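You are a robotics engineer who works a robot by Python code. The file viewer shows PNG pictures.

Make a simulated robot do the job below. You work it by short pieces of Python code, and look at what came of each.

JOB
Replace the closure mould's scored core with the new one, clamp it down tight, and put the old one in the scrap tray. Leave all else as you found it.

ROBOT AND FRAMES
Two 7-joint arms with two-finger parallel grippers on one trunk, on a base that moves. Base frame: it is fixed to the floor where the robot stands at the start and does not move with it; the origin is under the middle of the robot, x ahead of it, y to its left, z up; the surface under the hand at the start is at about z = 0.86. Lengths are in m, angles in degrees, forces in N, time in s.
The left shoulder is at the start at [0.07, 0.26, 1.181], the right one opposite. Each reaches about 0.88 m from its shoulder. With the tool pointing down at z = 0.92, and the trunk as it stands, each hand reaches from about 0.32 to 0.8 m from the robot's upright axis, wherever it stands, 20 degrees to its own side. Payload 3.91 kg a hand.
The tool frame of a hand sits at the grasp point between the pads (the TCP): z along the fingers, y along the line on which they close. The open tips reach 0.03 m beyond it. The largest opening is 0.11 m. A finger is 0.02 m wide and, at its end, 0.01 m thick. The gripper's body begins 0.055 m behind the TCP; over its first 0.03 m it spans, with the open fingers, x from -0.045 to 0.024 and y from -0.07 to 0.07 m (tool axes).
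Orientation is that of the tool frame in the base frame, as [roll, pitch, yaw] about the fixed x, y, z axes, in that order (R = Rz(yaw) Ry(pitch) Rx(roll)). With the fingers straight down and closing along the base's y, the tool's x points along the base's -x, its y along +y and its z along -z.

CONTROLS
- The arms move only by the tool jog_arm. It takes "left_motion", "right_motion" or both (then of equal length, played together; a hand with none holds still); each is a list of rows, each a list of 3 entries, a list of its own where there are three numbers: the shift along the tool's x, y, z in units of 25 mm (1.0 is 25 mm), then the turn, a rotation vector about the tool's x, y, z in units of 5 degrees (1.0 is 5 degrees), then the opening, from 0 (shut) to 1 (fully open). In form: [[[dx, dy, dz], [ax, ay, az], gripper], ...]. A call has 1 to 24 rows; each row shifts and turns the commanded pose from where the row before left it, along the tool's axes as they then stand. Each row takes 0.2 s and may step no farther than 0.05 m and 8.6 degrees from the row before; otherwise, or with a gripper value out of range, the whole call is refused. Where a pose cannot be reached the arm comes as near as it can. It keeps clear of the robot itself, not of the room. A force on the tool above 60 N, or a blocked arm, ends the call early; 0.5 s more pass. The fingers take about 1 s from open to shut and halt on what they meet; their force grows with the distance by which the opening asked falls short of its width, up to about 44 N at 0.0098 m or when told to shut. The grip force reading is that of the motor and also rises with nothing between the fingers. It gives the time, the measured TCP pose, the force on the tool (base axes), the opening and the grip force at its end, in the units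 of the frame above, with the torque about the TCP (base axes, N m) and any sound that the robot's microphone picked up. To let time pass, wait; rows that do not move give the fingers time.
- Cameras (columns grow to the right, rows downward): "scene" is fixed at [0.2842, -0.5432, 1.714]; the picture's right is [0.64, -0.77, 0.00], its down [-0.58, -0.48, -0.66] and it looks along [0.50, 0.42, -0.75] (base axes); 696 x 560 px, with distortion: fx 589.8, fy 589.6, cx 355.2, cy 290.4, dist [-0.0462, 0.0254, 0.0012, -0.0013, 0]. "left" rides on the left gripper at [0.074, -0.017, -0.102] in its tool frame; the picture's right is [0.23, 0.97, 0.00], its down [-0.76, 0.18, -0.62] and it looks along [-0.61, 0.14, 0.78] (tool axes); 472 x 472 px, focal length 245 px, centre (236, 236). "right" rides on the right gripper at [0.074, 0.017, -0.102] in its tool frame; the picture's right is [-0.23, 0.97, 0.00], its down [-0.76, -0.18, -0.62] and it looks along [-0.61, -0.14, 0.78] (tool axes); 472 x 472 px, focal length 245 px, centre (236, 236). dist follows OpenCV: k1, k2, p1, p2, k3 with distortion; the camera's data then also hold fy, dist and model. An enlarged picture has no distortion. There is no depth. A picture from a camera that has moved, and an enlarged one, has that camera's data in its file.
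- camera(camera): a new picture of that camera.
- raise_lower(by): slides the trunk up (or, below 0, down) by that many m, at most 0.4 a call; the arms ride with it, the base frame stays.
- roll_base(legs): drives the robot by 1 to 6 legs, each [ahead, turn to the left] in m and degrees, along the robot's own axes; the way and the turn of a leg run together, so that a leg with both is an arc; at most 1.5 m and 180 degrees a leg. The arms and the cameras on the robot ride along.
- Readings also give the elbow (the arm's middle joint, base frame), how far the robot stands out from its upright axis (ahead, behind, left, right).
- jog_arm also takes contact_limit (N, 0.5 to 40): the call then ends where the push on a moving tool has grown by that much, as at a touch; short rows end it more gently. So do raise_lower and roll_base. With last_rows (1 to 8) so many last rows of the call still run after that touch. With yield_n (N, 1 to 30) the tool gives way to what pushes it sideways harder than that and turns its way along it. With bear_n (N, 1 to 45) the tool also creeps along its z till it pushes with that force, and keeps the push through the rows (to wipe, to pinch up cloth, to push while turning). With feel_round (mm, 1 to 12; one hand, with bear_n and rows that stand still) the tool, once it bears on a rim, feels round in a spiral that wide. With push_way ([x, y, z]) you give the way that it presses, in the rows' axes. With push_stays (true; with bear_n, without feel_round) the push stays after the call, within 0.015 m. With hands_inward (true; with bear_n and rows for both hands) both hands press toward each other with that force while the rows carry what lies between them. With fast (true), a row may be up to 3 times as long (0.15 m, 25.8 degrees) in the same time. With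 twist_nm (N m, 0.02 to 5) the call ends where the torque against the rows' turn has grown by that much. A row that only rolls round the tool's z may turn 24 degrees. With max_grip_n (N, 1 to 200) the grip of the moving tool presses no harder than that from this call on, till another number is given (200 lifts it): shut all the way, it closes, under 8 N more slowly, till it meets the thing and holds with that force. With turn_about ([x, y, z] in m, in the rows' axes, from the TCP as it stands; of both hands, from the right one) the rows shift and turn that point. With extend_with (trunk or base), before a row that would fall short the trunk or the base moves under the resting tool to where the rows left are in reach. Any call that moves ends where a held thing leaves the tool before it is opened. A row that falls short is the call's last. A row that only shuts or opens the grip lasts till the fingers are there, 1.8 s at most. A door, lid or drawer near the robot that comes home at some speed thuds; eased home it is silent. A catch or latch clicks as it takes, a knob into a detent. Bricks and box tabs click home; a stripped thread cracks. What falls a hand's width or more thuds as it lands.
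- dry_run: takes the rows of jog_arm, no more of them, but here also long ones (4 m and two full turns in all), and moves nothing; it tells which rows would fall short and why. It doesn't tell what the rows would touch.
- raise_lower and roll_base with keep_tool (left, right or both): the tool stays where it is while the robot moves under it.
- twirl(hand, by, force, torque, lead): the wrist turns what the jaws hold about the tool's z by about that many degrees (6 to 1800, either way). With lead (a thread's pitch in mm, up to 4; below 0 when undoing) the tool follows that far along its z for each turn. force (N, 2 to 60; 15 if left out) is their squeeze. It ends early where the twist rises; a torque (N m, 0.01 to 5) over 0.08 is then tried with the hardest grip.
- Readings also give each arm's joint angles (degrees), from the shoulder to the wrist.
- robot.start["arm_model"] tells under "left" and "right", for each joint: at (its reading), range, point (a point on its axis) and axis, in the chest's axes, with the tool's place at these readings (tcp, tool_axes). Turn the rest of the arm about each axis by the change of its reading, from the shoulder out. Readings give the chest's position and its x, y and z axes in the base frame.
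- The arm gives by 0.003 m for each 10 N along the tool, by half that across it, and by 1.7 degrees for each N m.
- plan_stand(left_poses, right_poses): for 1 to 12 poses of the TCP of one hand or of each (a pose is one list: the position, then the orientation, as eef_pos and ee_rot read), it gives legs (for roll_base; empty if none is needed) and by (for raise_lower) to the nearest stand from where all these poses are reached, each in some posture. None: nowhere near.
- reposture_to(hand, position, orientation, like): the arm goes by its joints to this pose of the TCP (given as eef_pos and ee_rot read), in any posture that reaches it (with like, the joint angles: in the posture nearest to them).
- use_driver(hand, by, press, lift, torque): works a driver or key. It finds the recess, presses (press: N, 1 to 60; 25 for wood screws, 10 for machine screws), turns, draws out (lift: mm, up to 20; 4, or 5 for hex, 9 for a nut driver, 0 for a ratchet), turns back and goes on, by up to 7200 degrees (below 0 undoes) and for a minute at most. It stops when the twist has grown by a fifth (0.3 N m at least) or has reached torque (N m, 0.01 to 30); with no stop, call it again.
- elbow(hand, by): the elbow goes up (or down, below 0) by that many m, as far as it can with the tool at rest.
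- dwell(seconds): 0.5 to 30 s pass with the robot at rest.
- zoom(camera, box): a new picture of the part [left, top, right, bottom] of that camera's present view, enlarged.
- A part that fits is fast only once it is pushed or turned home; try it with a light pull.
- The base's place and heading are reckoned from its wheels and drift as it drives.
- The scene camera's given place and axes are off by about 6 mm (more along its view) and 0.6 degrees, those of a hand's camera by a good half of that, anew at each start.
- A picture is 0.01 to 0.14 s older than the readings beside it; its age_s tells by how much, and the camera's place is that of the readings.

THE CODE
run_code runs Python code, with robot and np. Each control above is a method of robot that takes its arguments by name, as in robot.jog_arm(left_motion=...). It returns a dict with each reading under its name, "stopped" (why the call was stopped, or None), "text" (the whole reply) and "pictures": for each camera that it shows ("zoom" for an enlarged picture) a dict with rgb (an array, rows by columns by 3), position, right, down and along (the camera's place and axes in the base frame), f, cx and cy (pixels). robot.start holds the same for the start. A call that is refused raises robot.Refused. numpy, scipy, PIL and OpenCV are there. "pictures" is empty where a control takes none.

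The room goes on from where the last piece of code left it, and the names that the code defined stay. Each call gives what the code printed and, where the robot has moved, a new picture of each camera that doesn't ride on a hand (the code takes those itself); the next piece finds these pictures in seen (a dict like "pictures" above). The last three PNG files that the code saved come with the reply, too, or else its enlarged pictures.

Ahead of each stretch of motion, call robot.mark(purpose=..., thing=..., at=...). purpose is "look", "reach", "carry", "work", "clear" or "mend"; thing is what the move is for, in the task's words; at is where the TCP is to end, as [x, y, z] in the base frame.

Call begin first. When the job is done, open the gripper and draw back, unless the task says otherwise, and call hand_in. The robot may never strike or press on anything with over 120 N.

Request:
begin()

```text
The code runs in /workdir/runs/start0.
time_s: 0.0
left_eef_pos: [0.4533, 0.0525, 1.1464]
left_ee_rot: [-180.0, -0.1, -180.0]
left_ft_force: [0.0, -0.5, -0.9]
left_moment: [-0.01, -0.03, -0.03]
left_grip_width: 0.1099
left_finger_force: 0.2
left_joint angles: [138.0, 6.8, -113.1, 103.4, -61.9, 42.5, -172.5]
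left_elbow: [0.3345, 0.2783, 1.4525]
right_eef_pos: [0.4081, -0.3338, 1.0976]
right_ee_rot: [180.0, -0.1, 179.9]
right_ft_force: [0.1, -0.1, 0.6]
right_moment: [0.0, -0.03, -0.02]
right_grip_width: 0.1103
right_finger_force: 0.0
right_joint angles: [-23.1, 144.8, 27.6, 127.7, -50.4, 32.2, 164.6]
right_elbow: [0.2176, -0.4656, 1.4608]
trunk travel left (down, up): [-0.691, 0.249]
robot x, y, heading: [0.0005, -0.0013, 0.1]
stands out: [0.502, 0.284, 0.345, 0.545]
chest position: [0.0011, -0.0008, 1.1821]
chest axes: [[1.0, 0.0, -0.0001], [0.0, 1.0, 0.0001], [0.0001, -0.0001, 1.0]]
at 0 s; pictures: scene
```

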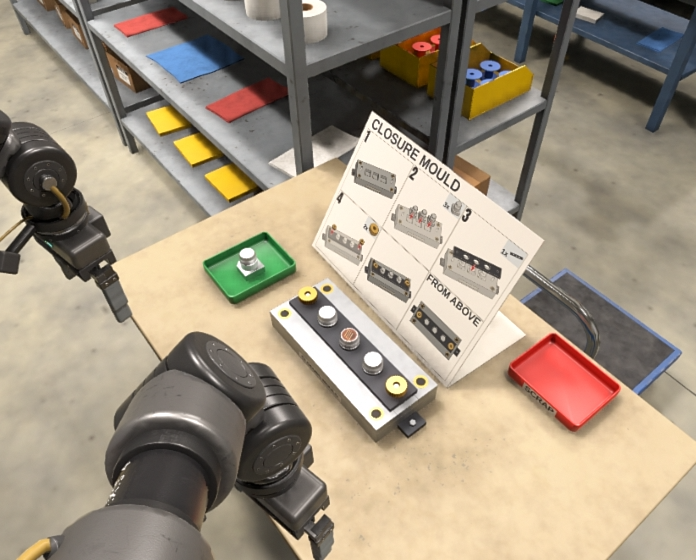

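```python
from PIL import Image
def save(p,name): Image.fromarray(p['rgb'] if isinstance(p,dict) else p).save(name)
z=robot.zoom(camera='scene',box=[305,100,555,390]); save(z['pictures']['zoom'],'a.png')
print(z['text'], {k:v for k,v in z['pictures']['zoom'].items() if k!='rgb'}, z['pictures']['zoom']['rgb'].shape)
z=robot.zoom(camera='scene',box=[260,270,450,450]); save(z['pictures']['zoom'],'b.png')
z=robot.zoom(camera='scene',box=[195,215,305,315]); save(z['pictures']['zoom'],'c.png')
print(robot.start.keys()); print(robot.start['arm_model'])
```

```text
1.92 times; it has an f, cx and cy of its own {'position': array([ 0.2842, -0.5432,  1.714 ]), 'right': array([ 0.6431, -0.7658,  0.    ]), 'down': array([-0.5773, -0.4848, -0.6571]), 'along': array([ 0.5032,  0.4226, -0.7538]), 'f': 1131.2, 'cx': 202.4, 'cy': 369.5, 'age_s': 0.098} (562, 696, 3)
dict_keys(['stopped', 'text', 'time_s', 'left_eef_pos', 'left_ee_rot', 'left_ft_force', 'left_moment', 'left_grip_width', 'left_finger_force', 'left_joint angles', 'left_elbow', 'right_eef_pos', 'right_ee_rot', 'right_ft_force', 'right_moment', 'right_grip_width', 'right_finger_force', 'right_joint angles', 'right_elbow', 'trunk travel left (down, up)', 'robot x, y, heading', 'stands out', 'chest position', 'chest axes', 'pictures', 'arm_model'])
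{'left': {'at': [137.95, 6.83, -113.11, 103.44, -61.87, 42.46, -172.46], 'range': [[-66.0, 170.0], [-23.0, 147.0], [-147.0, 147.0], [2.0, 144.0], [-84.0, 84.0], [-115.0, 115.0], [-172.0, 172.0]], 'point': [[0.0698, 0.1879, 0.0001], [0.0698, 0.2603, 0.0], [0.1453, 0.2738, 0.0838], [0.3327, 0.2771, 0.2734], [0.4019, 0.0615, 0.2137], [0.4538, 0.0547, 0.1565], [0.4538, 0.0547, 0.1015]], 'axis': [[0.0, -1.0, 0.0001], [-0.7427, 0.0001, 0.6697], [-0.6649, -0.1191, -0.7374], [0.6518, 0.3896, -0.6507], [-0.7315, 0.0964, -0.675], [0.1307, 0.9914, -0.0001], [0.0, 0.0001, 1.0]], 'slides': [False, False, False, False, False, False, False], 'tcp': [0.4538, 0.0546, -0.0335], 'tool_axes': [[-1.0, -0.0006, 0.0], [-0.0006, 1.0, -0.0001], [0.0, -0.0001, -1.0]]}, 'right': {'at': [-23.12, 144.82, 27.64, 127.66, -50.37, 32.19, 164.62], 'range': [[-66.0, 170.0], [-23.0, 147.0], [-147.0, 147.0], [2.0, 144.0], [-84.0, 84.0], [-115.0, 115.0], [-172.0, 172.0]], 'point': [[0.0698, -0.1876, 0.0001], [0.0698, -0.26, 0.0001], [0.1062, -0.3254, 0.0855], [0.2197, -0.4662, 0.2814], [0.3685, -0.3219, 0.1726], [0.4084, -0.3329, 0.107], [0.4084, -0.3329, 0.052]], 'axis': [[0.0, -1.0, 0.0001], [-0.9197, 0.0001, 0.3925], [0.3208, -0.576, 0.7518], [-0.2263, 0.7242, 0.6514], [0.8159, -0.2244, 0.5329], [0.2655, 0.9641, -0.0005], [0.0001, -0.0005, -1.0]], 'slides': [False, False, False, False, False, False, False], 'tcp': [0.4084, -0.3329, -0.083], 'tool_axes': [[-1.0, 0.0002, -0.0001], [0.0002, 1.0, -0.0005], [0.0001, -0.0005, -1.0]]}}
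at 0 s; pictures: a.png, b.png, c.png
```

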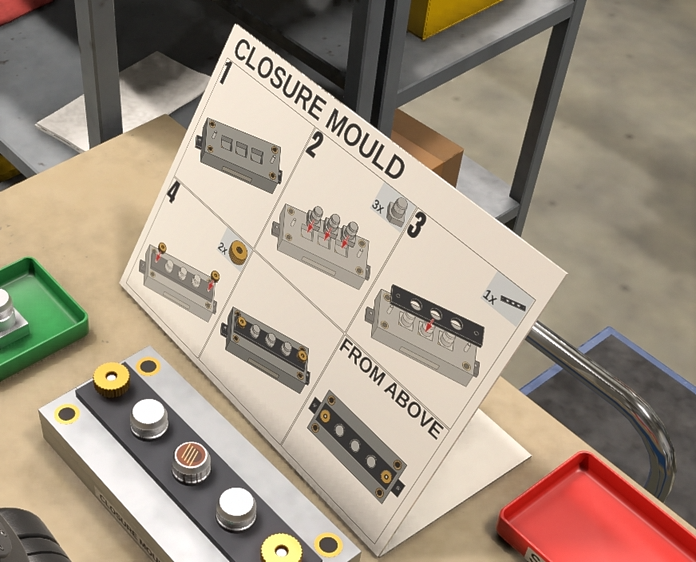

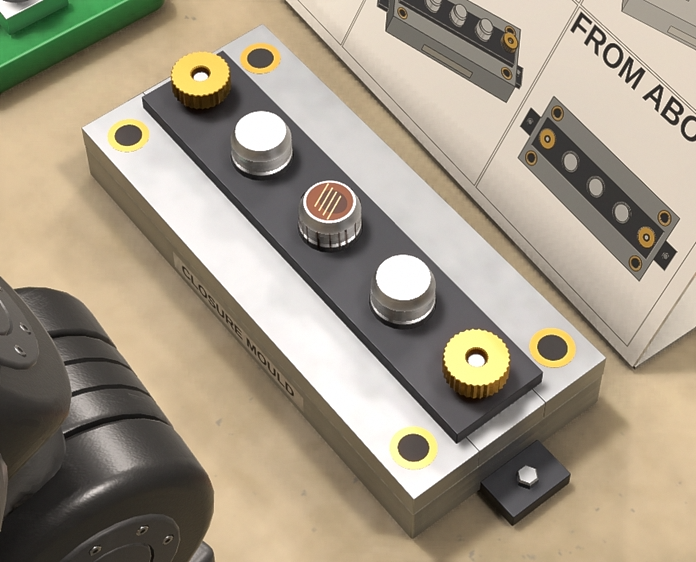

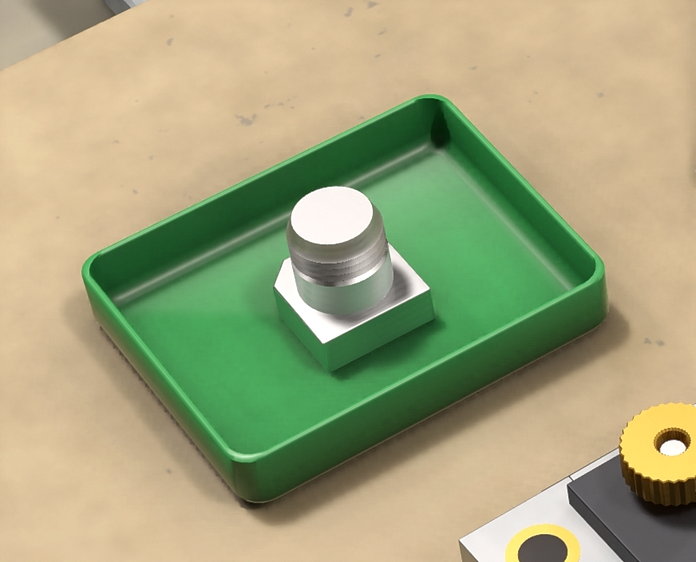

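```python
z=robot.zoom(camera='scene',box=[340,145,410,210]); save(z['pictures']['zoom'],'a.png')
z=robot.zoom(camera='scene',box=[385,185,470,255]); save(z['pictures']['zoom'],'b.png')
z=robot.zoom(camera='scene',box=[432,230,532,305]); save(z['pictures']['zoom'],'c.png')
```

```text
at 0 s; pictures: a.png, b.png, c.png
```

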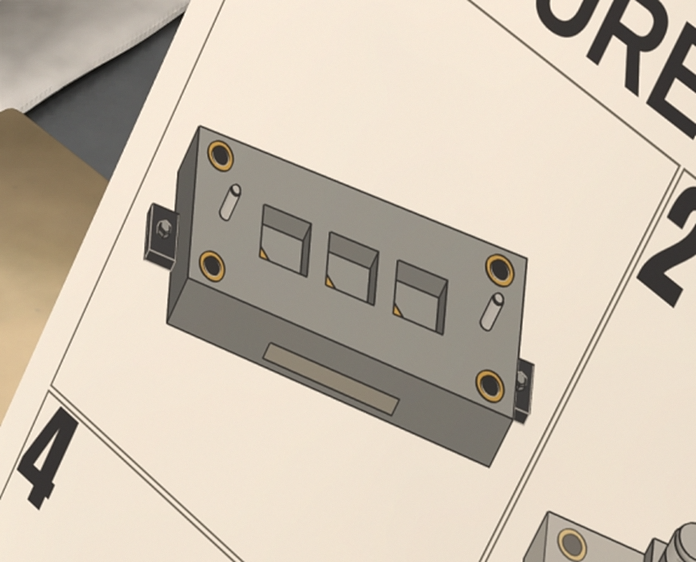

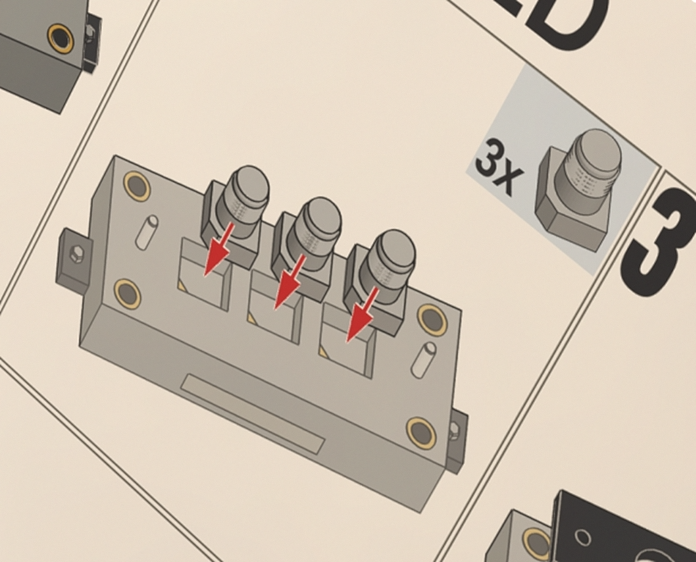

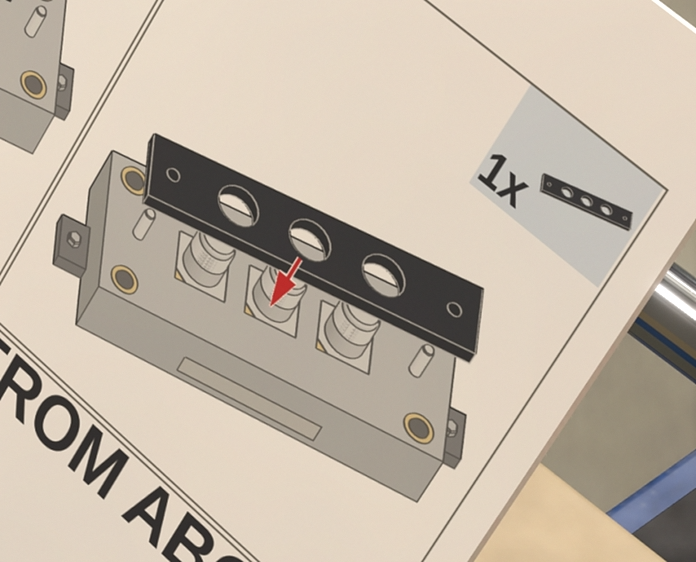

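```python
z=robot.zoom(camera='scene',box=[315,210,420,310]); save(z['pictures']['zoom'],'a.png')
L0=robot.camera(camera='left')['pictures']['left']; save(L0,'b.png')
R0=robot.camera(camera='right')['pictures']['right']; save(R0,'c.png')
for p in (L0,R0): print({k:v for k,v in p.items() if k!='rgb'})
print({k:v for k,v in robot.start['pictures']['scene'].items() if k!='rgb'})
```

```text
{'position': array([0.38  , 0.0361, 1.2504]), 'right': array([-0.228 ,  0.9736, -0.0014]), 'down': array([0.7616, 0.1793, 0.6227]), 'along': array([ 0.6066,  0.1409, -0.7824]), 'f': 244.7, 'cx': 236.0, 'cy': 236.0, 'age_s': 0.107}
{'position': array([ 0.3343, -0.3152,  1.2001]), 'right': array([ 2.279e-01,  9.737e-01, -9.000e-04]), 'down': array([ 0.7624, -0.1779,  0.6222]), 'along': array([ 0.6056, -0.1424, -0.7828]), 'f': 244.7, 'cx': 236.0, 'cy': 236.0, 'age_s': 0.104}
{'position': array([ 0.2842, -0.5432,  1.714 ]), 'right': array([ 0.6431, -0.7658,  0.    ]), 'down': array([-0.5773, -0.4848, -0.6571]), 'along': array([ 0.5032,  0.4226, -0.7538]), 'f': 589.8, 'cx': 355.2, 'cy': 290.4, 'fy': 589.6, 'dist': array([-0.0462,  0.0254,  0.0012, -0.0013,  0.    ]), 'model': 'radial', 'age_s': 0.098}
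at 0 s; pictures: a.png, b.png, c.png
```

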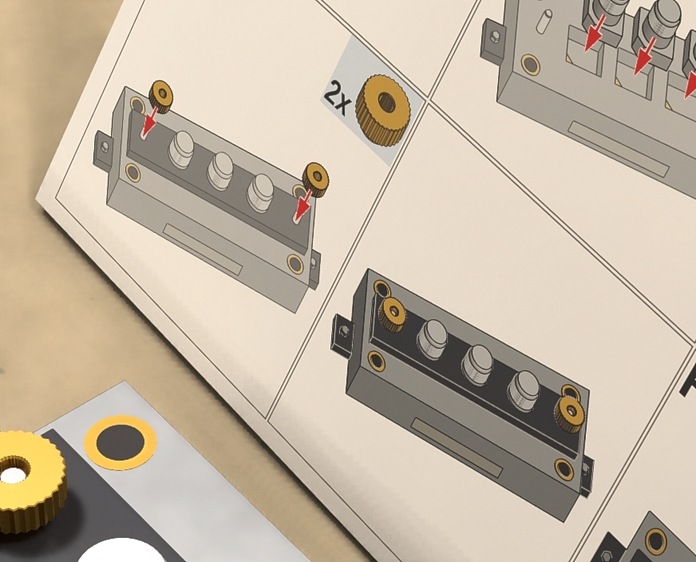

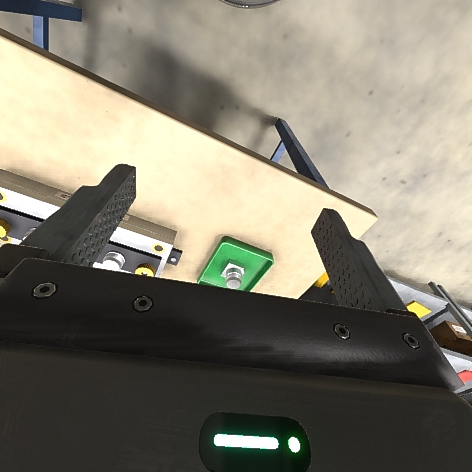

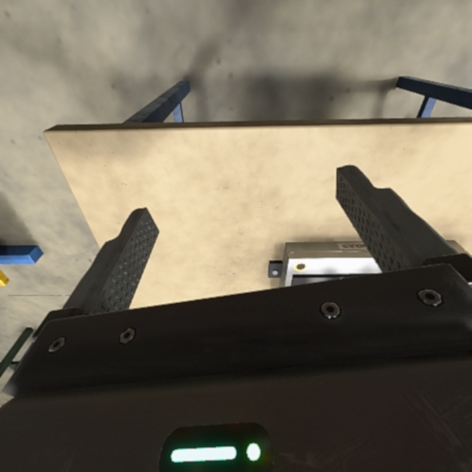

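```python
import cv2
from scipy.spatial.transform import Rotation as Rot
def ray(p,u,v):
    if 'dist' in p and p.get('dist') is not None:
        K=np.array([[p['f'],0,p['cx']],[0,p.get('fy',p['f']),p['cy']],[0,0,1]])
        x,y=cv2.undistortPoints(np.array([[[u,v]]],float),K,np.array(p['dist']))[0,0]
    else:
        x,y=(u-p['cx'])/p['f'],(v-p['cy'])/p['f']
    d=np.array(p['along'])+x*np.array(p['right'])+y*np.array(p['down'])
    return np.array(p['position']),d/np.linalg.norm(d)
def onz(p,u,v,z):
    o,d=ray(p,u,v); return o+d*(z-o[2])/d[2]
def proj(p,X):
    d=np.array(X)-p['position']; zc=d@p['along']; x=d@p['right']/zc; y=d@p['down']/zc
    if 'dist' in p and p.get('dist') is not None:
        k1,k2,p1,p2,k3=p['dist']; r2=x*x+y*y; k=1+k1*r2+k2*r2*r2
        x,y=x*k+2*p1*x*y+p2*(r2+2*x*x), y*k+p1*(r2+2*y*y)+2*p2*x*y
    return np.array([p['cx']+p['f']*x,p['cy']+p.get('fy',p['f'])*y])
def tri(*rs):
    A=np.zeros((3,3));b=np.zeros(3)
    for o,d in rs:
        M=np.eye(3)-np.outer(d,d);A+=M;b+=M@o
    X=np.linalg.solve(A,b)
    return X,[float(np.linalg.norm(np.cross(X-o,d))) for o,d in rs]
np.set_printoptions(precision=4,suppress=True,linewidth=160)
def zoom(cam,box,name=None):
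    p=robot.zoom(camera=cam,box=[int(round(b)) for b in box])['pictures']['zoom']
    if name: save(p,name)
    return p
Zs=zoom('scene',[260,270,450,450])
ZL=zoom('left',[90,190,290,320],'a.png')
ZR=zoom('right',[255,215,395,305],'b.png')
print(ZL['rgb'].shape,ZL['f'],ZR['f'])
```

```text
(472, 472, 3) 577.4 824.9
at 0 s; pictures: a.png, b.png
```

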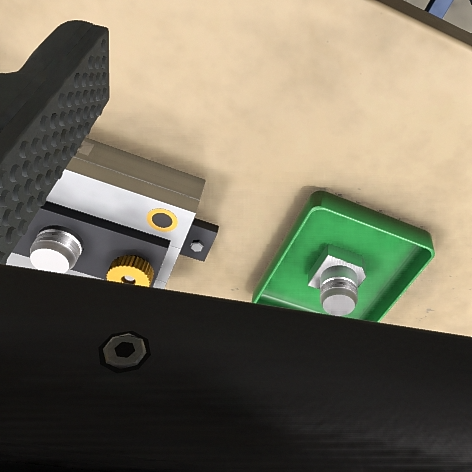

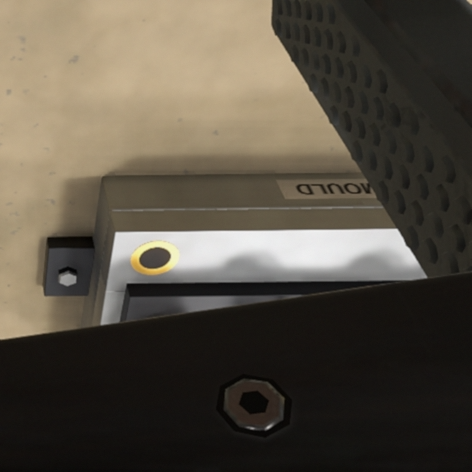

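```python
Zg=zoom('scene',[195,215,305,315])
S0=robot.start['pictures']['scene']
print('bushNL',tri(ray(Zs,128,135),ray(ZL,162,219)))
print('bushNR',tri(ray(Zs,414,447),ray(ZR,155,258)))
print('nutL',tri(ray(Zs,201,73),ray(ZL,129,279)))
print('coreL',tri(ray(Zs,260,131),ray(ZL,48,261)))
print('boltR',tri(ray(Zs,527,474),ray(ZR,67,279)))
print('cornerNR top',tri(ray(Zs,414,499),ray(ZR,114,231)))
print('cornerNR bot',tri(ray(Zs,415,537),ray(ZR,103,176)))
print('cornerNL top',tri(ray(Zs,82,129),ray(ZL,196,208)))
print('cornerNL bot',tri(ray(Zs,91,174),ray(ZL,205,179)))
print('newcore top',tri(ray(Zg,332,215),ray(ZL,339,303)))
for n,(u,v),z in [('bNL',(128,135),.9),('bNR',(414,447),.9),('bFL',(260,58),.9),('bFR',(552,347),.9),('nutL',(201,73),.925),('nutR',(477,357),.925),('c1',(260,131),.935),('c2',(329,201),.935),('c3',(403,277),.935)]:
    print(n,onz(Zs,u,v,z))
for n,(u,v) in dict(t1=(112,262),t2=(340,160),t3=(696,440),t4=(636,560),red1=(553,335),red2=(619,387),red3=(574,428),red4=(509,369),card1=(313,246),card2=(447,386),card3=(524,335),g1=(204,264),g2=(263,231),g3=(296,262),g4=(234,297)).items():
    print(n,onz(S0,u,v,.86))
```

```text
bushNL (array([ 0.6985, -0.0347,  0.9149]), [0.0005408830773443589, 0.0005408830773443561])
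bushNR (array([ 0.6526, -0.2762,  0.9049]), [0.0003482194934347803, 0.0003482194934345555])
nutL (array([ 0.7422, -0.0518,  0.9417]), [0.00040652321482094185, 0.00040652321482092797])
coreL (array([ 0.7285, -0.1083,  0.9482]), [0.0003230817927845903, 0.00032308179278491304])
boltR (array([ 0.6897, -0.3213,  0.8767]), [0.0007304699094619909, 0.000730469909461851])
cornerNR top (array([ 0.6309, -0.294 ,  0.9034]), [0.00023236862594476403, 0.000232368625944555])
cornerNR bot (array([ 0.6351, -0.2927,  0.8562]), [0.00010053693985749036, 0.00010053693985756024])
cornerNL top (array([ 0.6858, -0.0102,  0.9112]), [0.0004501765818046927, 0.00045017658180468174])
cornerNL bot (array([ 0.6867, -0.0109,  0.8715]), [0.0007715941672247001, 0.0007715941672248082])
newcore top (array([0.7536, 0.1179, 0.9224]), [0.0008673453389469978, 0.0008673453389467401])
bNL [ 0.7056 -0.0256  0.9   ]
bNR [ 0.6547 -0.2749  0.9   ]
bFL [ 0.7974 -0.0443  0.9   ]
bFR [ 0.7462 -0.2933  0.9   ]
nutL [ 0.7517 -0.0415  0.925 ]
nutR [ 0.7031 -0.2757  0.925 ]
c1 [ 0.7359 -0.1011  0.935 ]
c2 [ 0.7239 -0.1608  0.935 ]
c3 [ 0.7113 -0.2211  0.935 ]
t1 [0.5972 0.3605 0.86  ]
t2 [1.1475 0.2291 0.86  ]
t3 [ 0.9621 -0.6839  0.86  ]
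t4 [ 0.7252 -0.683   0.86  ]
red1 [ 1.0029 -0.4079  0.86  ]
red2 [ 0.976  -0.5469  0.86  ]
red3 [ 0.8561 -0.5226  0.86  ]
red4 [ 0.8873 -0.3838  0.86  ]
card1 [0.8913 0.08   0.86  ]
card2 [ 0.7901 -0.3206  0.86  ]
card3 [ 0.9689 -0.3673  0.86  ]
g1 [0.7133 0.2128 0.86  ]
g2 [0.8566 0.1914 0.86  ]
g3 [0.8358 0.0751 0.86  ]
g4 [0.6931 0.1017 0.86  ]
at 0 s; pictures: 014_zoom.png
```

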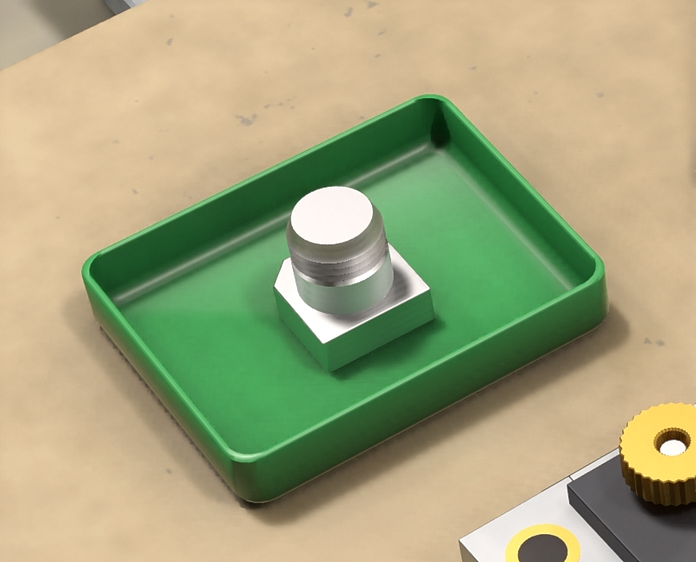

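```python
print('legs',onz(L0,278,120,0),onz(R0,185,85,0),onz(R0,400,82,0))
print('edge',onz(R0,45,131,.86),onz(R0,470,123,.86),onz(L0,0,35,.86),onz(L0,377,219,.86))
print('card top', [onz(S0,373,112,z) for z in (1.05,1.1,1.15)],[onz(S0,543,240,z) for z in (1.05,1.1,1.15)])
def Rdown(psi):  # tool x heading psi (deg, base), fingers down
    c,s=np.cos(np.radians(psi)),np.sin(np.radians(psi))
    return np.array([[c,s,0],[s,-c,0],[0,0,-1.]])
def eul(R): return list(Rot.from_matrix(R).as_euler('xyz',degrees=True))
def pose(p,psi): return [float(x) for x in p]+[float(x) for x in eul(Rdown(psi))]
th=-11.7
r=robot.plan_stand(left_poses=[pose([.745,-.048,.95],-90+th),pose([.72,-.165,.94],-90+th),pose([.755,.118,.92],-90+th)],
   right_poses=[pose([.70,-.28,.95],-90+th),pose([.72,-.165,.95],-90+th),pose([.755,.118,.92],-90+th),pose([.915,-.465,.93],-90+th),pose([.915,-.465,.99],-90+th)])
print(r)
r=robot.plan_stand(right_poses=[pose([.70,-.28,.95],-90+th),pose([.72,-.165,.95],180+th),pose([.755,.118,.92],180+th),pose([.915,-.465,.93],180+th)])
print(r)
print(robot.dry_run(left_motion=[[[0,0,4],[0,0,-18],1]]))
```

```text
legs [0.6195 0.2948 0.    ] [ 0.4245 -0.5575  0.    ] [ 0.6188  0.3202 -0.    ]
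edge [ 0.3669 -0.583   0.86  ] [ 0.484  -0.0386  0.86  ] [ 0.4407 -0.2494  0.86  ] [0.5795 0.3618 0.86  ]
card top [array([1.1214, 0.1122, 1.05  ]), array([1.0583, 0.0628, 1.1   ]), array([0.9953, 0.0135, 1.15  ])] [array([ 1.007 , -0.3347,  1.05  ]), array([ 0.9526, -0.3504,  1.1   ]), array([ 0.8982, -0.3661,  1.15  ])]
{'stopped': None, 'text': 'legs: [[0.0, 11.3], [0.3824, 0.0], [0.0, -26.3]]\nby: 0.1', 'legs': [[0.0, 11.3], [0.3824, 0.0], [0.0, -26.3]], 'by': 0.1, 'pictures': {}}
{'stopped': None, 'text': 'legs: [[0.0, -18.4], [0.2372, 0.0], [0.0, 48.4]]\nby: -0.1', 'legs': [[0.0, -18.4], [0.2372, 0.0], [0.0, 48.4]], 'by': -0.1, 'pictures': {}}
{'stopped': None, 'text': 'every row is in reach', 'every row is in reach': '', 'pictures': {}}
at 0 s; pictures: scene
```

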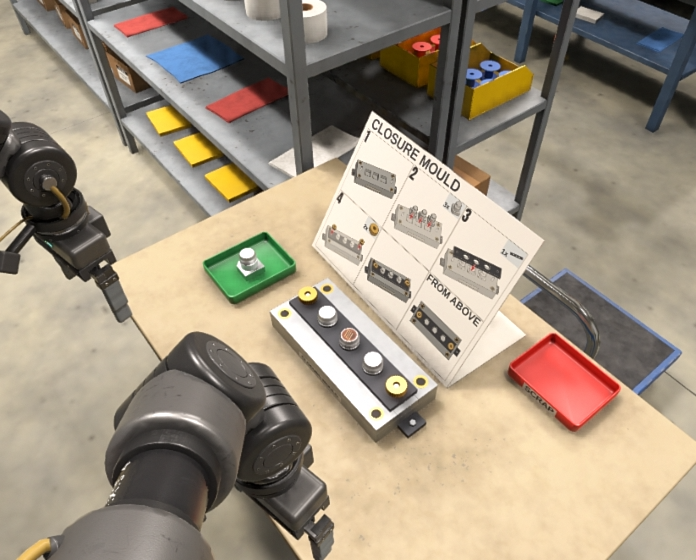

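```python
AM=robot.start['arm_model']
def fk(h,q):
    m=AM[h]; R=np.eye(3); t=np.zeros(3); pts=[];axs=[]
    for i in range(7):
        a=np.array(m['axis'][i]);a=a/np.linalg.norm(a);p=np.array(m['point'][i])
        pts.append(R@p+t);axs.append(R@a)
        Ri=Rot.from_rotvec(a*np.radians(q[i]-m['at'][i])).as_matrix()
        t=R@(p-Ri@p)+t;R=R@Ri
    return R@np.array(m['tcp'])+t,R@np.array(m['tool_axes']).T,np.array(pts),np.array(axs)
def ik(h,q,p,R,n=40):
    q=np.array(q,float);rg=np.array(AM[h]['range'])
    p0,R0_,_,_=fk(h,q); rv=Rot.from_matrix(R@R0_.T).as_rotvec()
    for k in range(n+30):
        s=min(1,(k+1)/n); pt=p0+(p-p0)*s; Rt=Rot.from_rotvec(rv*s).as_matrix()@R0_
        for _ in range(2):
            x,Rx,pts,axs=fk(h,q)
            J=np.vstack([np.cross(axs,x-pts).T,0.3*axs.T])
            e=np.r_[pt-x,0.3*Rot.from_matrix(Rt@Rx.T).as_rotvec()]
            q=np.clip(q+np.degrees(J.T@np.linalg.solve(J@J.T+1e-4*np.eye(6),e)),rg[:,0],rg[:,1])
    return q,np.linalg.norm(e),pts[3]
ch=np.array([.25,0,1.181])
for h,seq in dict(left=[([.745,-.048,1.07],258),([.745,-.048,.95],258),([.62,.05,.89],258),([.72,-.165,.94],258),([.62,.33,1.03],258)],
   right=[([.70,-.28,1.07],258),([.70,-.28,.95],258),([.68,-.40,.89],258),([.72,-.165,.95],258),([.905,-.47,1.0],258),([.905,-.47,.92],258),([.755,.118,.92],258),([.755,.118,.92],228),([.755,.118,.92],348)]).items():
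    q=AM[h]['at']
    for p,psi in seq:
        q,e,el=ik(h,q,np.array(p)-ch,Rdown(psi)); print(h,p,psi,q.round(0),round(e,4),el+ch)
c=robot.camera(camera='left'); print(c['text'],c['pictures']['left']['position'],ZL['position'])
Zg2=zoom('scene',[225,240,275,282],'a.png')
Zr=zoom('scene',[490,320,640,440],'b.png')
Zn=zoom('scene',[355,345,435,415],'c.png')
```

```text
left [0.745, -0.048, 1.07] 258 [ 122.   -9. -108.   82.  -71.   34. -101.] 0.0 [0.6388 0.1744 1.3681]
left [0.745, -0.048, 0.95] 258 [ 109.   -9. -113.   85.  -65.   21.  -97.] 0.0 [0.6715 0.1701 1.2917]
left [0.62, 0.05, 0.89] 258 [ 104.    2. -113.  123.  -64.   -0.  -74.] 0.0 [0.6909 0.2481 1.2602]
left [0.72, -0.165, 0.94] 258 [ 104.  -23. -109.   61.  -73.   23. -102.] 0.0497 [0.6488 0.0855 1.254 ]
left [0.62, 0.33, 1.03] 258 [ 122.   55. -104.  140.  -84.   21. -108.] 0.0 [0.5293 0.5522 1.3038]
right [0.7, -0.28, 1.07] 258 [-38. 147.  43. 122. -57.  28.  91.] 0.0001 [ 0.5418 -0.4482  1.4249]
right [0.7, -0.28, 0.95] 258 [-55. 147.  41. 123. -52.  10.  93.] 0.0 [ 0.6014 -0.449   1.3517]
right [0.68, -0.4, 0.89] 258 [-57. 131.  30. 119. -51.   3.  72.] 0.0 [ 0.5524 -0.5349  1.3013]
right [0.72, -0.165, 0.95] 258 [-66. 147.  66. 116. -68.  10. 103.] 0.0814 [ 0.6289 -0.4422  1.3051]
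right [0.905, -0.47, 1.0] 258 [-66. 147.  31.  49. -63.  47.  35.] 0.0707 [ 0.6284 -0.4528  1.2894]
right [0.905, -0.47, 0.92] 258 [-66. 147.  21.  57. -41.  45.  52.] 0.0795 [ 0.627  -0.4568  1.2862]
right [0.755, 0.118, 0.92] 258 [-66. 147.  72. 103. -64.   8. 124.] 0.4084 [ 0.6282 -0.4413  1.3082]
right [0.755, 0.118, 0.92] 228 [-66. 147.  72. 103. -64.   8. 154.] 0.4084 [ 0.6282 -0.4413  1.3082]
right [0.755, 0.118, 0.92] 348 [-66. 147.  72. 103. -64.   8.  34.] 0.4085 [ 0.6282 -0.4412  1.3082]
taken [0.38   0.0361 1.2504] [0.38   0.0361 1.2504]
at 0 s; pictures: a.png, b.png, c.png
```

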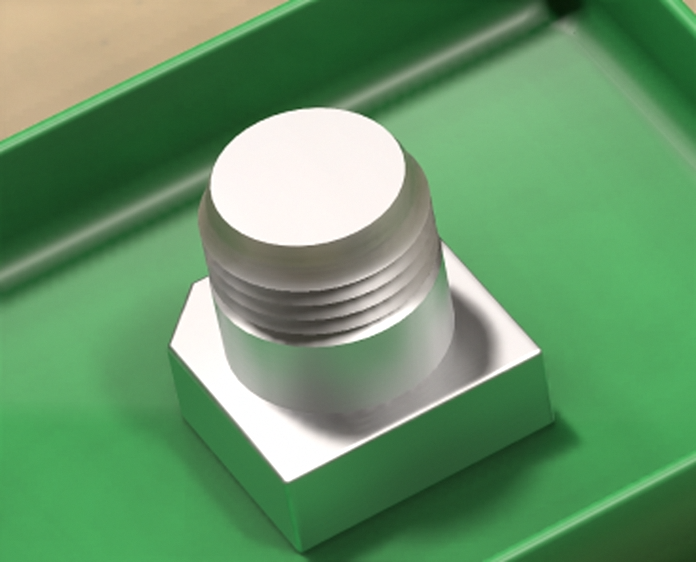

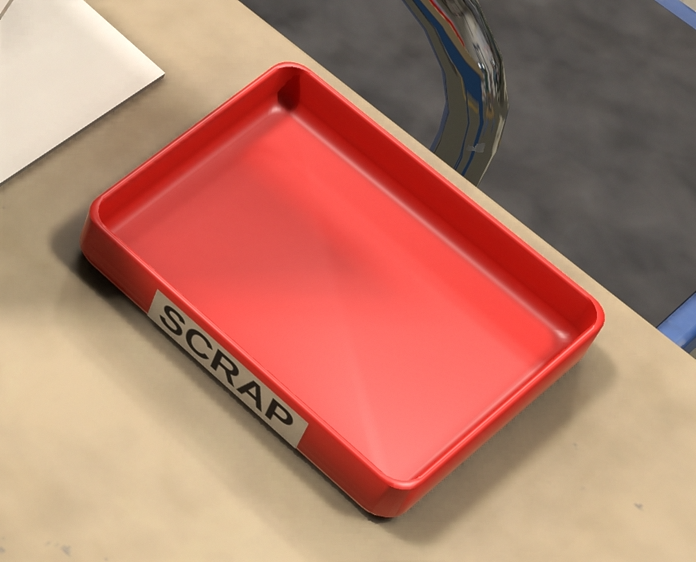

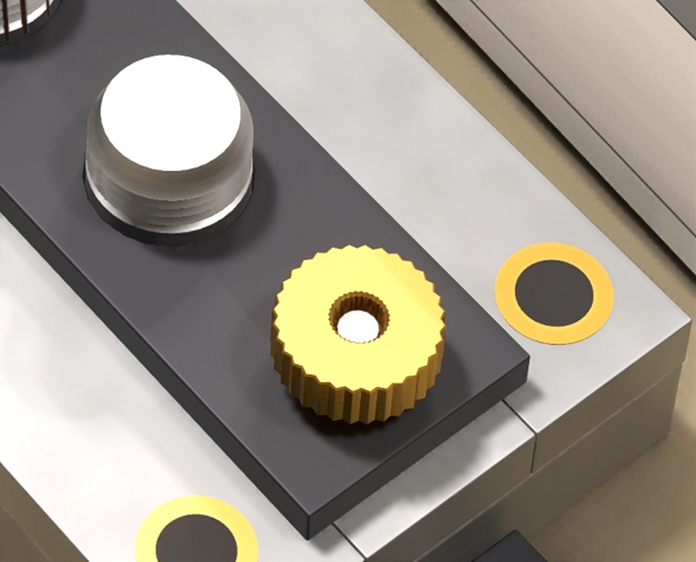

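```python
from scipy.optimize import least_squares
def ik(h,q0,p,R):
    rg=np.array(AM[h]['range']);mid=rg.mean(1);hw=(rg[:,1]-rg[:,0])/2
    def f(q):
        x,Rx,_,_=fk(h,q)
        return np.r_[(p-x)*1000,300*Rot.from_matrix(R@Rx.T).as_rotvec(),((q-mid)/hw)**5]
    s=least_squares(f,np.clip(q0,rg[:,0]+1,rg[:,1]-1),bounds=(rg[:,0],rg[:,1]),max_nfev=150)
    return s.x,np.linalg.norm(s.fun[:6]),fk(h,s.x)[2][3]
for bx,by,hd in [(.25,0,0),(.26,-.027,-12),(.26,-.014,-6)]:
  print('stand',bx,by,hd); Rb=Rot.from_euler('z',hd,degrees=True).as_matrix(); ch=np.array([bx,by,1.181])
  for h,seq in dict(left=[([.745,-.048,.95],258),([.72,-.165,.94],258),([.72,-.165,1.0],258),([.64,.33,1.03],258),([.755,.118,.92],258)],
   right=[([.70,-.28,.95],258),([.72,-.165,.95],258),([.905,-.47,1.0],258),([.905,-.47,.92],258),([.755,.118,.92],258),([.755,.118,1.02],258)]).items():
    q=AM[h]['at']
    for p,psi in seq:
        q,e,el=ik(h,q,Rb.T@(np.array(p)-ch),Rb.T@Rdown(psi)); print(' ',h,p,q.round(0),round(e,1),Rb@el+ch)
def height(p,top,bot,ztop):
    X=onz(p,*top,ztop); zs=np.linspace(ztop-.08,ztop,801)
    e=[np.linalg.norm(proj(p,[X[0],X[1],z])-bot) for z in zs]; return ztop-zs[np.argmin(e)],min(e)
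print('bar thick',height(Zn,(309,516),(309,541),.916),'mould',height(Zs,(414,499),(415,537),.908),'foot',height(Zg2,(287,483),(301,553),.88))
print('bar w',np.linalg.norm(onz(Zn,309,516,.916)-onz(Zn,530,356,.916)),'nut d',np.linalg.norm(onz(Zn,272,318,.935)-onz(Zn,446,318,.935)),'hole',np.linalg.norm(onz(Zn,329,318,.935)-onz(Zn,390,318,.935)),'stud',np.linalg.norm(onz(Zn,337,326,.93)-onz(Zn,379,326,.93)),'core d',np.linalg.norm(onz(Zn,86,150,.935)-onz(Zn,254,150,.935)))
print('nut side',height(Zn,(360,392),(357,424),.935))
F=[onz(Zg2,u,v,.88) for u,v in [(194,283),(168,347),(287,483),(541,350),(442,240)]]
print(np.array(F))
for a,b in zip(F,F[1:]): print(np.linalg.norm(b-a),np.degrees(np.arctan2(*(b-a)[1::-1])))
print('red rim',[onz(Zr,u,v,.885) for u,v in [(286,58),(610,316),(395,494),(84,209)]])
B=[onz(Zs,u,v,.908) for u,v in [(128,135),(414,447),(552,347),(260,58),(128,135)]]
for a,b in zip(B,B[1:]): print(np.linalg.norm(b-a),np.degrees(np.arctan2(*(b-a)[1::-1])))
print(np.mean(B[:4],0))
```

```text
stand 0.25 0 0
  left [0.745, -0.048, 0.95] [ 110.  -10. -114.   85.  -64.   22.  -96.] 0.0 [0.67   0.1688 1.2953]
  left [0.72, -0.165, 0.94] [  97.  -23.  -96.   63.  -83.   10. -105.] 16.3 [0.6537 0.0841 1.2207]
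  left [0.72, -0.165, 1.0] [ 108.  -23.  -99.   65.  -80.   21. -103.] 16.0 [0.6417 0.0843 1.2787]
  left [0.64, 0.33, 1.03] [ 135.   49. -126.  135.  -71.   20. -112.] 0.0 [0.5213 0.5314 1.3544]
  left [0.755, 0.118, 0.92] [ 108.   14. -118.  103.  -63.   12. -104.] 0.0 [0.6804 0.3227 1.2821]
  right [0.7, -0.28, 0.95] [-59. 144.  49. 123. -59.  10.  92.] 0.0 [ 0.603  -0.4655  1.3283]
  right [0.72, -0.165, 0.95] [-66. 147.  64. 122. -63.  10.  99.] 52.3 [ 0.6291 -0.4426  1.3041]
  right [0.905, -0.47, 1.0] [-66. 147.  42.  57. -69.  34.  35.] 22.1 [ 0.6294 -0.4485  1.294 ]
  right [0.905, -0.47, 0.92] [-66. 147.  27.  68. -44.  34.  52.] 33.2 [ 0.6278 -0.4544  1.288 ]
  right [0.755, 0.118, 0.92] [-66. 147.  66. 124. -43.   6. 105.] 279.1 [ 0.6289 -0.4422  1.3051]
  right [0.755, 0.118, 1.02] [-66. 147.  78. 122. -52.  12. 108.] 259.0 [ 0.6274 -0.4406  1.3111]
stand 0.26 -0.027 -12
  left [0.745, -0.048, 0.95] [ 112.    9. -116.  107.  -62.   15.  -84.] 0.0 [0.7362 0.1711 1.3119]
  left [0.72, -0.165, 0.94] [ 109.   -8. -114.   90.  -63.   19.  -81.] 0.0 [0.7117 0.0602 1.2919]
  left [0.72, -0.165, 1.0] [ 117.   -8. -113.   91.  -62.   27.  -80.] 0.0 [0.6939 0.0671 1.3416]
  left [0.64, 0.33, 1.03] [ 162.   70. -147.  144.  -81.   22. -115.] 5.8 [0.5246 0.5395 1.313 ]
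  left [0.755, 0.118, 0.92] [ 110.   34. -120.  121.  -66.    5.  -97.] 0.0 [0.7289 0.333  1.2795]
  right [0.7, -0.28, 0.95] [-66. 147.  64. 120. -62.  10.  86.] 61.7 [ 0.5388 -0.5388  1.3041]
  right [0.72, -0.165, 0.95] [-66. 147.  68. 124. -55.   9.  92.] 145.4 [ 0.5386 -0.538   1.3059]
  right [0.905, -0.47, 1.0] [-66. 147.  57.  76. -63.  21.  45.] 100.5 [ 0.5388 -0.5404  1.3006]
  right [0.905, -0.47, 0.92] [-66. 147.  45.  81. -48.  20.  52.] 115.1 [ 0.5381 -0.5438  1.295 ]
  right [0.755, 0.118, 0.92] [-66. 147.  69. 129. -38.   5.  99.] 375.5 [ 0.5385 -0.5378  1.3066]
  right [0.755, 0.118, 1.02] [-66. 147.  80. 128. -44.  11. 104.] 355.3 [ 0.5373 -0.5362  1.3119]
stand 0.26 -0.014 -6
  left [0.745, -0.048, 0.95] [ 111.   -0. -115.   98.  -62.   18.  -88.] 0.0 [0.7086 0.1719 1.3073]
  left [0.72, -0.165, 0.94] [ 108.  -17. -112.   79.  -66.   22.  -88.] 0.0 [0.6794 0.0629 1.2781]
  left [0.72, -0.165, 1.0] [ 116.  -17. -112.   80.  -65.   30.  -87.] 0.0 [0.6623 0.0671 1.3282]
  left [0.64, 0.33, 1.03] [ 144.   60. -132.  142.  -76.   20. -111.] 0.0 [0.5278 0.5393 1.3353]
  left [0.755, 0.118, 0.92] [ 109.   24. -119.  113.  -64.    8.  -99.] 0.0 [0.7106 0.3294 1.2828]
  right [0.7, -0.28, 0.95] [-66. 147.  62. 120. -66.  10.  91.] 14.3 [ 0.5908 -0.4944  1.3028]
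  right [0.72, -0.165, 0.95] [-66. 147.  66. 123. -59.   9.  96.] 98.0 [ 0.5906 -0.4934  1.3052]
  right [0.905, -0.47, 1.0] [-66. 147.  52.  67. -67.  26.  40.] 54.9 [ 0.5909 -0.4969  1.2981]
  right [0.905, -0.47, 0.92] [-66. 147.  37.  75. -48.  26.  51.] 68.3 [ 0.5899 -0.5014  1.2919]
  right [0.755, 0.118, 0.92] [-66. 147.  68. 127. -40.   5. 102.] 327.3 [ 0.5905 -0.4931  1.3059]
  right [0.755, 0.118, 1.02] [-66. 147.  79. 125. -48.  11. 106.] 307.1 [ 0.5891 -0.4915  1.3116]
bar thick (np.float64(0.009499999999999953), np.float64(2.31030000926989)) mould (np.float64(0.03949999999999998), np.float64(3.183893984121946)) foot (np.float64(0.015100000000000002), np.float64(0.4922235984210406))
bar w 0.05693230710404351 nut d 0.033457130748409274 hole 0.011729223998005514 stud 0.008117161665271948 core d 0.03320830092858636
nut side (np.float64(0.011800000000000033), np.float64(0.35072629313387504))
[[0.752  0.1489 0.88  ]
 [0.7407 0.1422 0.88  ]
 [0.7334 0.109  0.88  ]
 [0.7753 0.1    0.88  ]
 [0.7816 0.1274 0.88  ]]
0.013138217627129576 -149.21997799554137
0.03395815134497893 -102.45172342714342
0.04290350391371454 -12.122243932952832
0.028060561213724248 77.08393313914382
red rim [array([ 0.9879, -0.4073,  0.885 ]), array([ 0.9576, -0.5512,  0.885 ]), array([ 0.8428, -0.524 ,  0.885 ]), array([ 0.8764, -0.3832,  0.885 ])]
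0.2519471498942237 -101.55266797250383
0.09243162281993329 -11.392901788151194
0.25180949108459183 78.37290580599273
0.09275843698317536 168.52137369552
[ 0.7216 -0.1633  0.908 ]
at 0 s; pictures: none, as the robot has not moved
```

```python
qRn=[130,40,-125,120,-60,20,90]
for bx,by,hd in [(.25,0,0),(.26,-.009,-4),(.26,-.014,-6),(.27,-.017,-7)]:
  print('stand',bx,by,hd); Rb=Rot.from_euler('z',hd,degrees=True).as_matrix(); ch=np.array([bx,by,1.181])
  for h,seq in dict(left=[([.72,-.165,.94],258)],
   right=[([.70,-.28,1.07],258),([.70,-.28,.95],258),([.72,-.165,.95],258),([.905,-.465,1.0],258),([.905,-.465,.92],258),([.755,.122,.92],258),([.755,.122,1.02],258)]).items():
    q=AM[h]['at'] if h=='left' else qRn
    for p,psi in seq:
        q,e,el=ik(h,q,Rb.T@(np.array(p)-ch),Rb.T@Rdown(psi)); print(' ',h,p,q.round(0),round(e,1),Rb@el+ch)
print(onz(L0,250,6,0.1),onz(L0,250,6,0.3))
```

```text
stand 0.25 0 0
  left [0.72, -0.165, 0.94] [  97.  -23.  -96.   63.  -83.   10. -105.] 16.3 [0.6537 0.0841 1.2207]
  right [0.7, -0.28, 1.07] [ 135.   38. -124.  121.  -69.   27.   90.] 0.0 [ 0.5564 -0.4706  1.3903]
  right [0.7, -0.28, 0.95] [ 116.   39. -122.  123.  -67.    9.   91.] 0.0 [ 0.6052 -0.4798  1.3011]
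  right [0.72, -0.165, 0.95] [ 113.   22. -118.  116.  -64.   12.  103.] 0.0 [ 0.6579 -0.3744  1.3106]
  right [0.905, -0.465, 1.0] [ 109.   25. -141.   40.  -74.   43.   26.] 0.0 [ 0.66   -0.4024  1.2711]
  right [0.905, -0.465, 0.92] [ 100.   28. -131.   40.  -72.   33.   26.] 0.0 [ 0.6646 -0.4143  1.2186]
  right [0.755, 0.122, 0.92] [ 103.  -22. -115.   64.  -68.   24.  100.] 0.0 [ 0.6528 -0.0901  1.2472]
  right [0.755, 0.122, 1.02] [ 118.  -22. -116.   66.  -65.   38.  103.] 0.0 [ 0.6265 -0.0911  1.3278]
stand 0.26 -0.009 -4
  left [0.72, -0.165, 0.94] [ 107.  -21. -112.   75.  -67.   23.  -91.] 0.0 [0.6673 0.0625 1.2727]
  right [0.7, -0.28, 1.07] [ 133.   32. -122.  119.  -67.   27.   91.] 0.0 [ 0.5557 -0.4692  1.3957]
  right [0.7, -0.28, 0.95] [ 115.   33. -120.  121.  -66.   10.   92.] 0.0 [ 0.6057 -0.4784  1.3054]
  right [0.72, -0.165, 0.95] [ 113.   16. -117.  113.  -63.   13.  103.] 0.0 [ 0.6535 -0.3726  1.3126]
  right [0.905, -0.465, 1.0] [ 108.   19. -142.   39.  -73.   46.   27.] 0.0 [ 0.6581 -0.401   1.2687]
  right [0.905, -0.465, 0.92] [  99.   21. -132.   37.  -71.   36.   27.] 0.0 [ 0.6632 -0.4119  1.2158]
  right [0.755, 0.122, 0.92] [ 94. -23. -96.  60. -83.   7.  91.] 19.5 [ 0.6586 -0.1209  1.2025]
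  right [0.755, 0.122, 1.02] [ 111.  -23. -101.   63.  -78.   26.   96.] 19.5 [ 0.6388 -0.1199  1.2971]
stand 0.26 -0.014 -6
  left [0.72, -0.165, 0.94] [ 108.  -17. -112.   79.  -66.   22.  -88.] 0.0 [0.6794 0.0629 1.2781]
  right [0.7, -0.28, 1.07] [ 132.   29. -121.  117.  -66.   28.   91.] 0.0 [ 0.5522 -0.4663  1.3976]
  right [0.7, -0.28, 0.95] [ 114.   30. -120.  119.  -65.   10.   92.] 0.0 [ 0.6018 -0.4762  1.3069]
  right [0.72, -0.165, 0.95] [ 113.   12. -117.  110.  -62.   14.  102.] 0.0 [ 0.6466 -0.3707  1.3126]
  right [0.905, -0.465, 1.0] [ 107.   14. -146.   35.  -71.   51.   28.] 0.0 [ 0.6561 -0.391   1.2622]
  right [0.905, -0.465, 0.92] [  98.   16. -137.   32.  -70.   41.   27.] 0.0 [ 0.6618 -0.3987  1.2082]
  right [0.755, 0.122, 0.92] [ 94. -23. -95.  62. -81.   6.  91.] 33.9 [ 0.6545 -0.1397  1.2013]
  right [0.755, 0.122, 1.02] [ 111.  -23. -100.   65.  -77.   25.   96.] 33.4 [ 0.6346 -0.1379  1.2973]
stand 0.27 -0.017 -7
  left [0.72, -0.165, 0.94] [ 108.  -16. -112.   83.  -65.   21.  -85.] 0.0 [0.695  0.063  1.2826]
  right [0.7, -0.28, 1.07] [ 132.   28. -120.  119.  -65.   28.   92.] 0.0 [ 0.5566 -0.4691  1.3995]
  right [0.7, -0.28, 0.95] [ 114.   28. -119.  120.  -65.   10.   93.] 0.0 [ 0.6077 -0.4782  1.3084]
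  right [0.72, -0.165, 0.95] [ 113.   11. -116.  111.  -62.   13.  103.] 0.0 [ 0.6521 -0.3718  1.314 ]
  right [0.905, -0.465, 1.0] [ 107.   15. -141.   39.  -72.   46.   29.] 0.0 [ 0.6564 -0.4047  1.2693]
  right [0.905, -0.465, 0.92] [  99.   17. -132.   37.  -71.   36.   28.] 0.0 [ 0.662  -0.415   1.2158]
  right [0.755, 0.122, 0.92] [ 94. -23. -95.  64. -81.   5.  93.] 38.9 [ 0.6623 -0.1495  1.2003]
  right [0.755, 0.122, 1.02] [111. -23. -99.  68. -76.  24.  98.] 37.9 [ 0.6419 -0.1473  1.2986]
[0.2771 0.0597 0.1   ] [0.295  0.0556 0.3   ]
at 0 s; pictures: none, as the robot has not moved
```

```python
import time
t=time.time()
def marg(h,q):
    rg=np.array(AM[h]['range']); return np.min(np.minimum(q-rg[:,0],rg[:,1]-q))
for bx in (.27,.30):
 for hd in (0,-2,-4):
  for dz in (0,.06,.12):
    by=bx*np.radians(hd)/2
    Rb=Rot.from_euler('z',hd,degrees=True).as_matrix(); ch=np.array([bx,by,1.181+dz]); out=[]
    for h,p in [('left',[.72,-.165,.94]),('right',[.755,.122,.92]),('right',[.905,-.465,.92]),('right',[.70,-.28,.95])]:
        q,e,el=ik(h,[110,-10,-114,85,-64,22,-96 if h=='left' else 90],Rb.T@(np.array(p)-ch),Rb.T@Rdown(258)); out.append((round(float(marg(h,q)),1),round(float(e),1),int(q[4])))
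    print(bx,hd,dz,out)
print(time.time()-t)
```

```text
0.27 0 0 [(0.0, 13.1, -83), (1.8, 0.0, -67), (13.0, 0.0, -71), (16.8, 0.0, -67)]
0.27 0 0.06 [(0.0, 14.6, -83), (1.2, 0.0, -69), (15.2, 0.0, -68), (17.4, 0.0, -66)]
0.27 0 0.12 [(0.0, 16.7, -83), (0.3, 0.0, -70), (17.3, 0.0, -66), (18.2, 0.0, -65)]
0.27 -2 0 [(0.0, 0.1, -76), (0.0, 3.1, -83), (13.1, 0.0, -70), (17.6, 0.0, -66)]
0.27 -2 0.06 [(0.0, 0.5, -83), (0.0, 5.1, -83), (15.1, 0.0, -68), (18.0, 0.0, -66)]
0.27 -2 0.12 [(0.0, 2.8, -83), (0.0, 8.7, -83), (17.2, 0.0, -66), (18.6, 0.0, -65)]
0.27 -4 0 [(2.6, 0.0, -66), (0.0, 17.2, -83), (13.1, 0.0, -70), (18.3, 0.0, -65)]
0.27 -4 0.06 [(2.0, 0.0, -68), (0.0, 19.1, -83), (14.9, 0.0, -69), (18.5, 0.0, -65)]
0.27 -4 0.12 [(1.4, 0.0, -69), (0.0, 22.3, -82), (18.2, 0.0, -65), (19.0, 0.0, -64)]
0.3 0 0 [(0.0, 10.5, -83), (2.9, 0.0, -67), (13.5, 0.0, -70), (10.0, 0.0, -67)]
0.3 0 0.06 [(0.0, 12.1, -83), (2.3, 0.0, -68), (15.9, 0.0, -68), (12.9, 0.0, -66)]
0.3 0 0.12 [(0.0, 13.5, -83), (1.7, 0.0, -70), (18.2, 0.0, -65), (17.8, 0.0, -66)]
0.3 -2 0 [(0.0, 0.0, -69), (0.0, 0.0, -72), (13.9, 0.0, -70), (12.0, 0.0, -66)]
0.3 -2 0.06 [(0.0, 0.1, -76), (0.0, 0.1, -79), (16.0, 0.0, -67), (14.8, 0.0, -66)]
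0.3 -2 0.12 [(0.0, 0.1, -81), (0.0, 1.8, -83), (18.1, 0.0, -65), (18.3, 0.0, -65)]
0.3 -4 0 [(3.0, 0.0, -66), (0.0, 11.8, -83), (14.1, 0.0, -69), (14.0, 0.0, -65)]
0.3 -4 0.06 [(2.3, 0.0, -68), (0.0, 13.5, -83), (16.1, 0.0, -67), (16.7, 0.0, -65)]
0.3 -4 0.12 [(1.8, 0.0, -69), (0.0, 15.8, -83), (17.9, 0.0, -66), (18.7, 0.0, -65)]
2.1171481609344482
at 0 s; pictures: none, as the robot has not moved
```

```python
from PIL import ImageDraw
def big(p,k=2): return np.array(Image.fromarray(p['rgb']).resize((p['rgb'].shape[1]*k,p['rgb'].shape[0]*k),Image.BICUBIC))
def gam(a,g=.55): return (255*(a/255.)**g).astype(np.uint8)
FL1=zoom('left',[80,150,160,230]);FL2=zoom('left',[295,195,375,275])
FR1=zoom('right',[100,195,180,275]);FR2=zoom('right',[315,150,395,230])
save(gam(np.hstack([FL1['rgb'],FL2['rgb']])),'a.png');save(gam(np.hstack([FR1['rgb'],FR2['rgb']])),'b.png')
for p in (FL1,FL2,FR1,FR2): print(p['f'],p['cx'],p['cy'])
for h,p in (('left',L0),('right',R0)):
    R=Rot.from_euler('xyz',robot.start[h+'_ee_rot'],degrees=True).as_matrix()
    print(R.T@(p['position']-robot.start[h+'_eef_pos']),R.T@p['right'],R.T@p['down'],R.T@p['along'])
```

```text
1443.6 920.4 507.4
1443.6 -348.1 241.9
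1443.6 802.4 241.9
1443.6 -466.1 507.4
[ 0.0735 -0.0164 -0.1039] [0.228  0.9736 0.0018] [-0.7605  0.1793 -0.624 ] [-0.608   0.1409  0.7813]
[ 0.074   0.0185 -0.1024] [-0.2262  0.9741  0.0005] [-0.7616 -0.1766 -0.6235] [-0.6072 -0.1413  0.7817]
at 0 s; pictures: a.png, b.png
```

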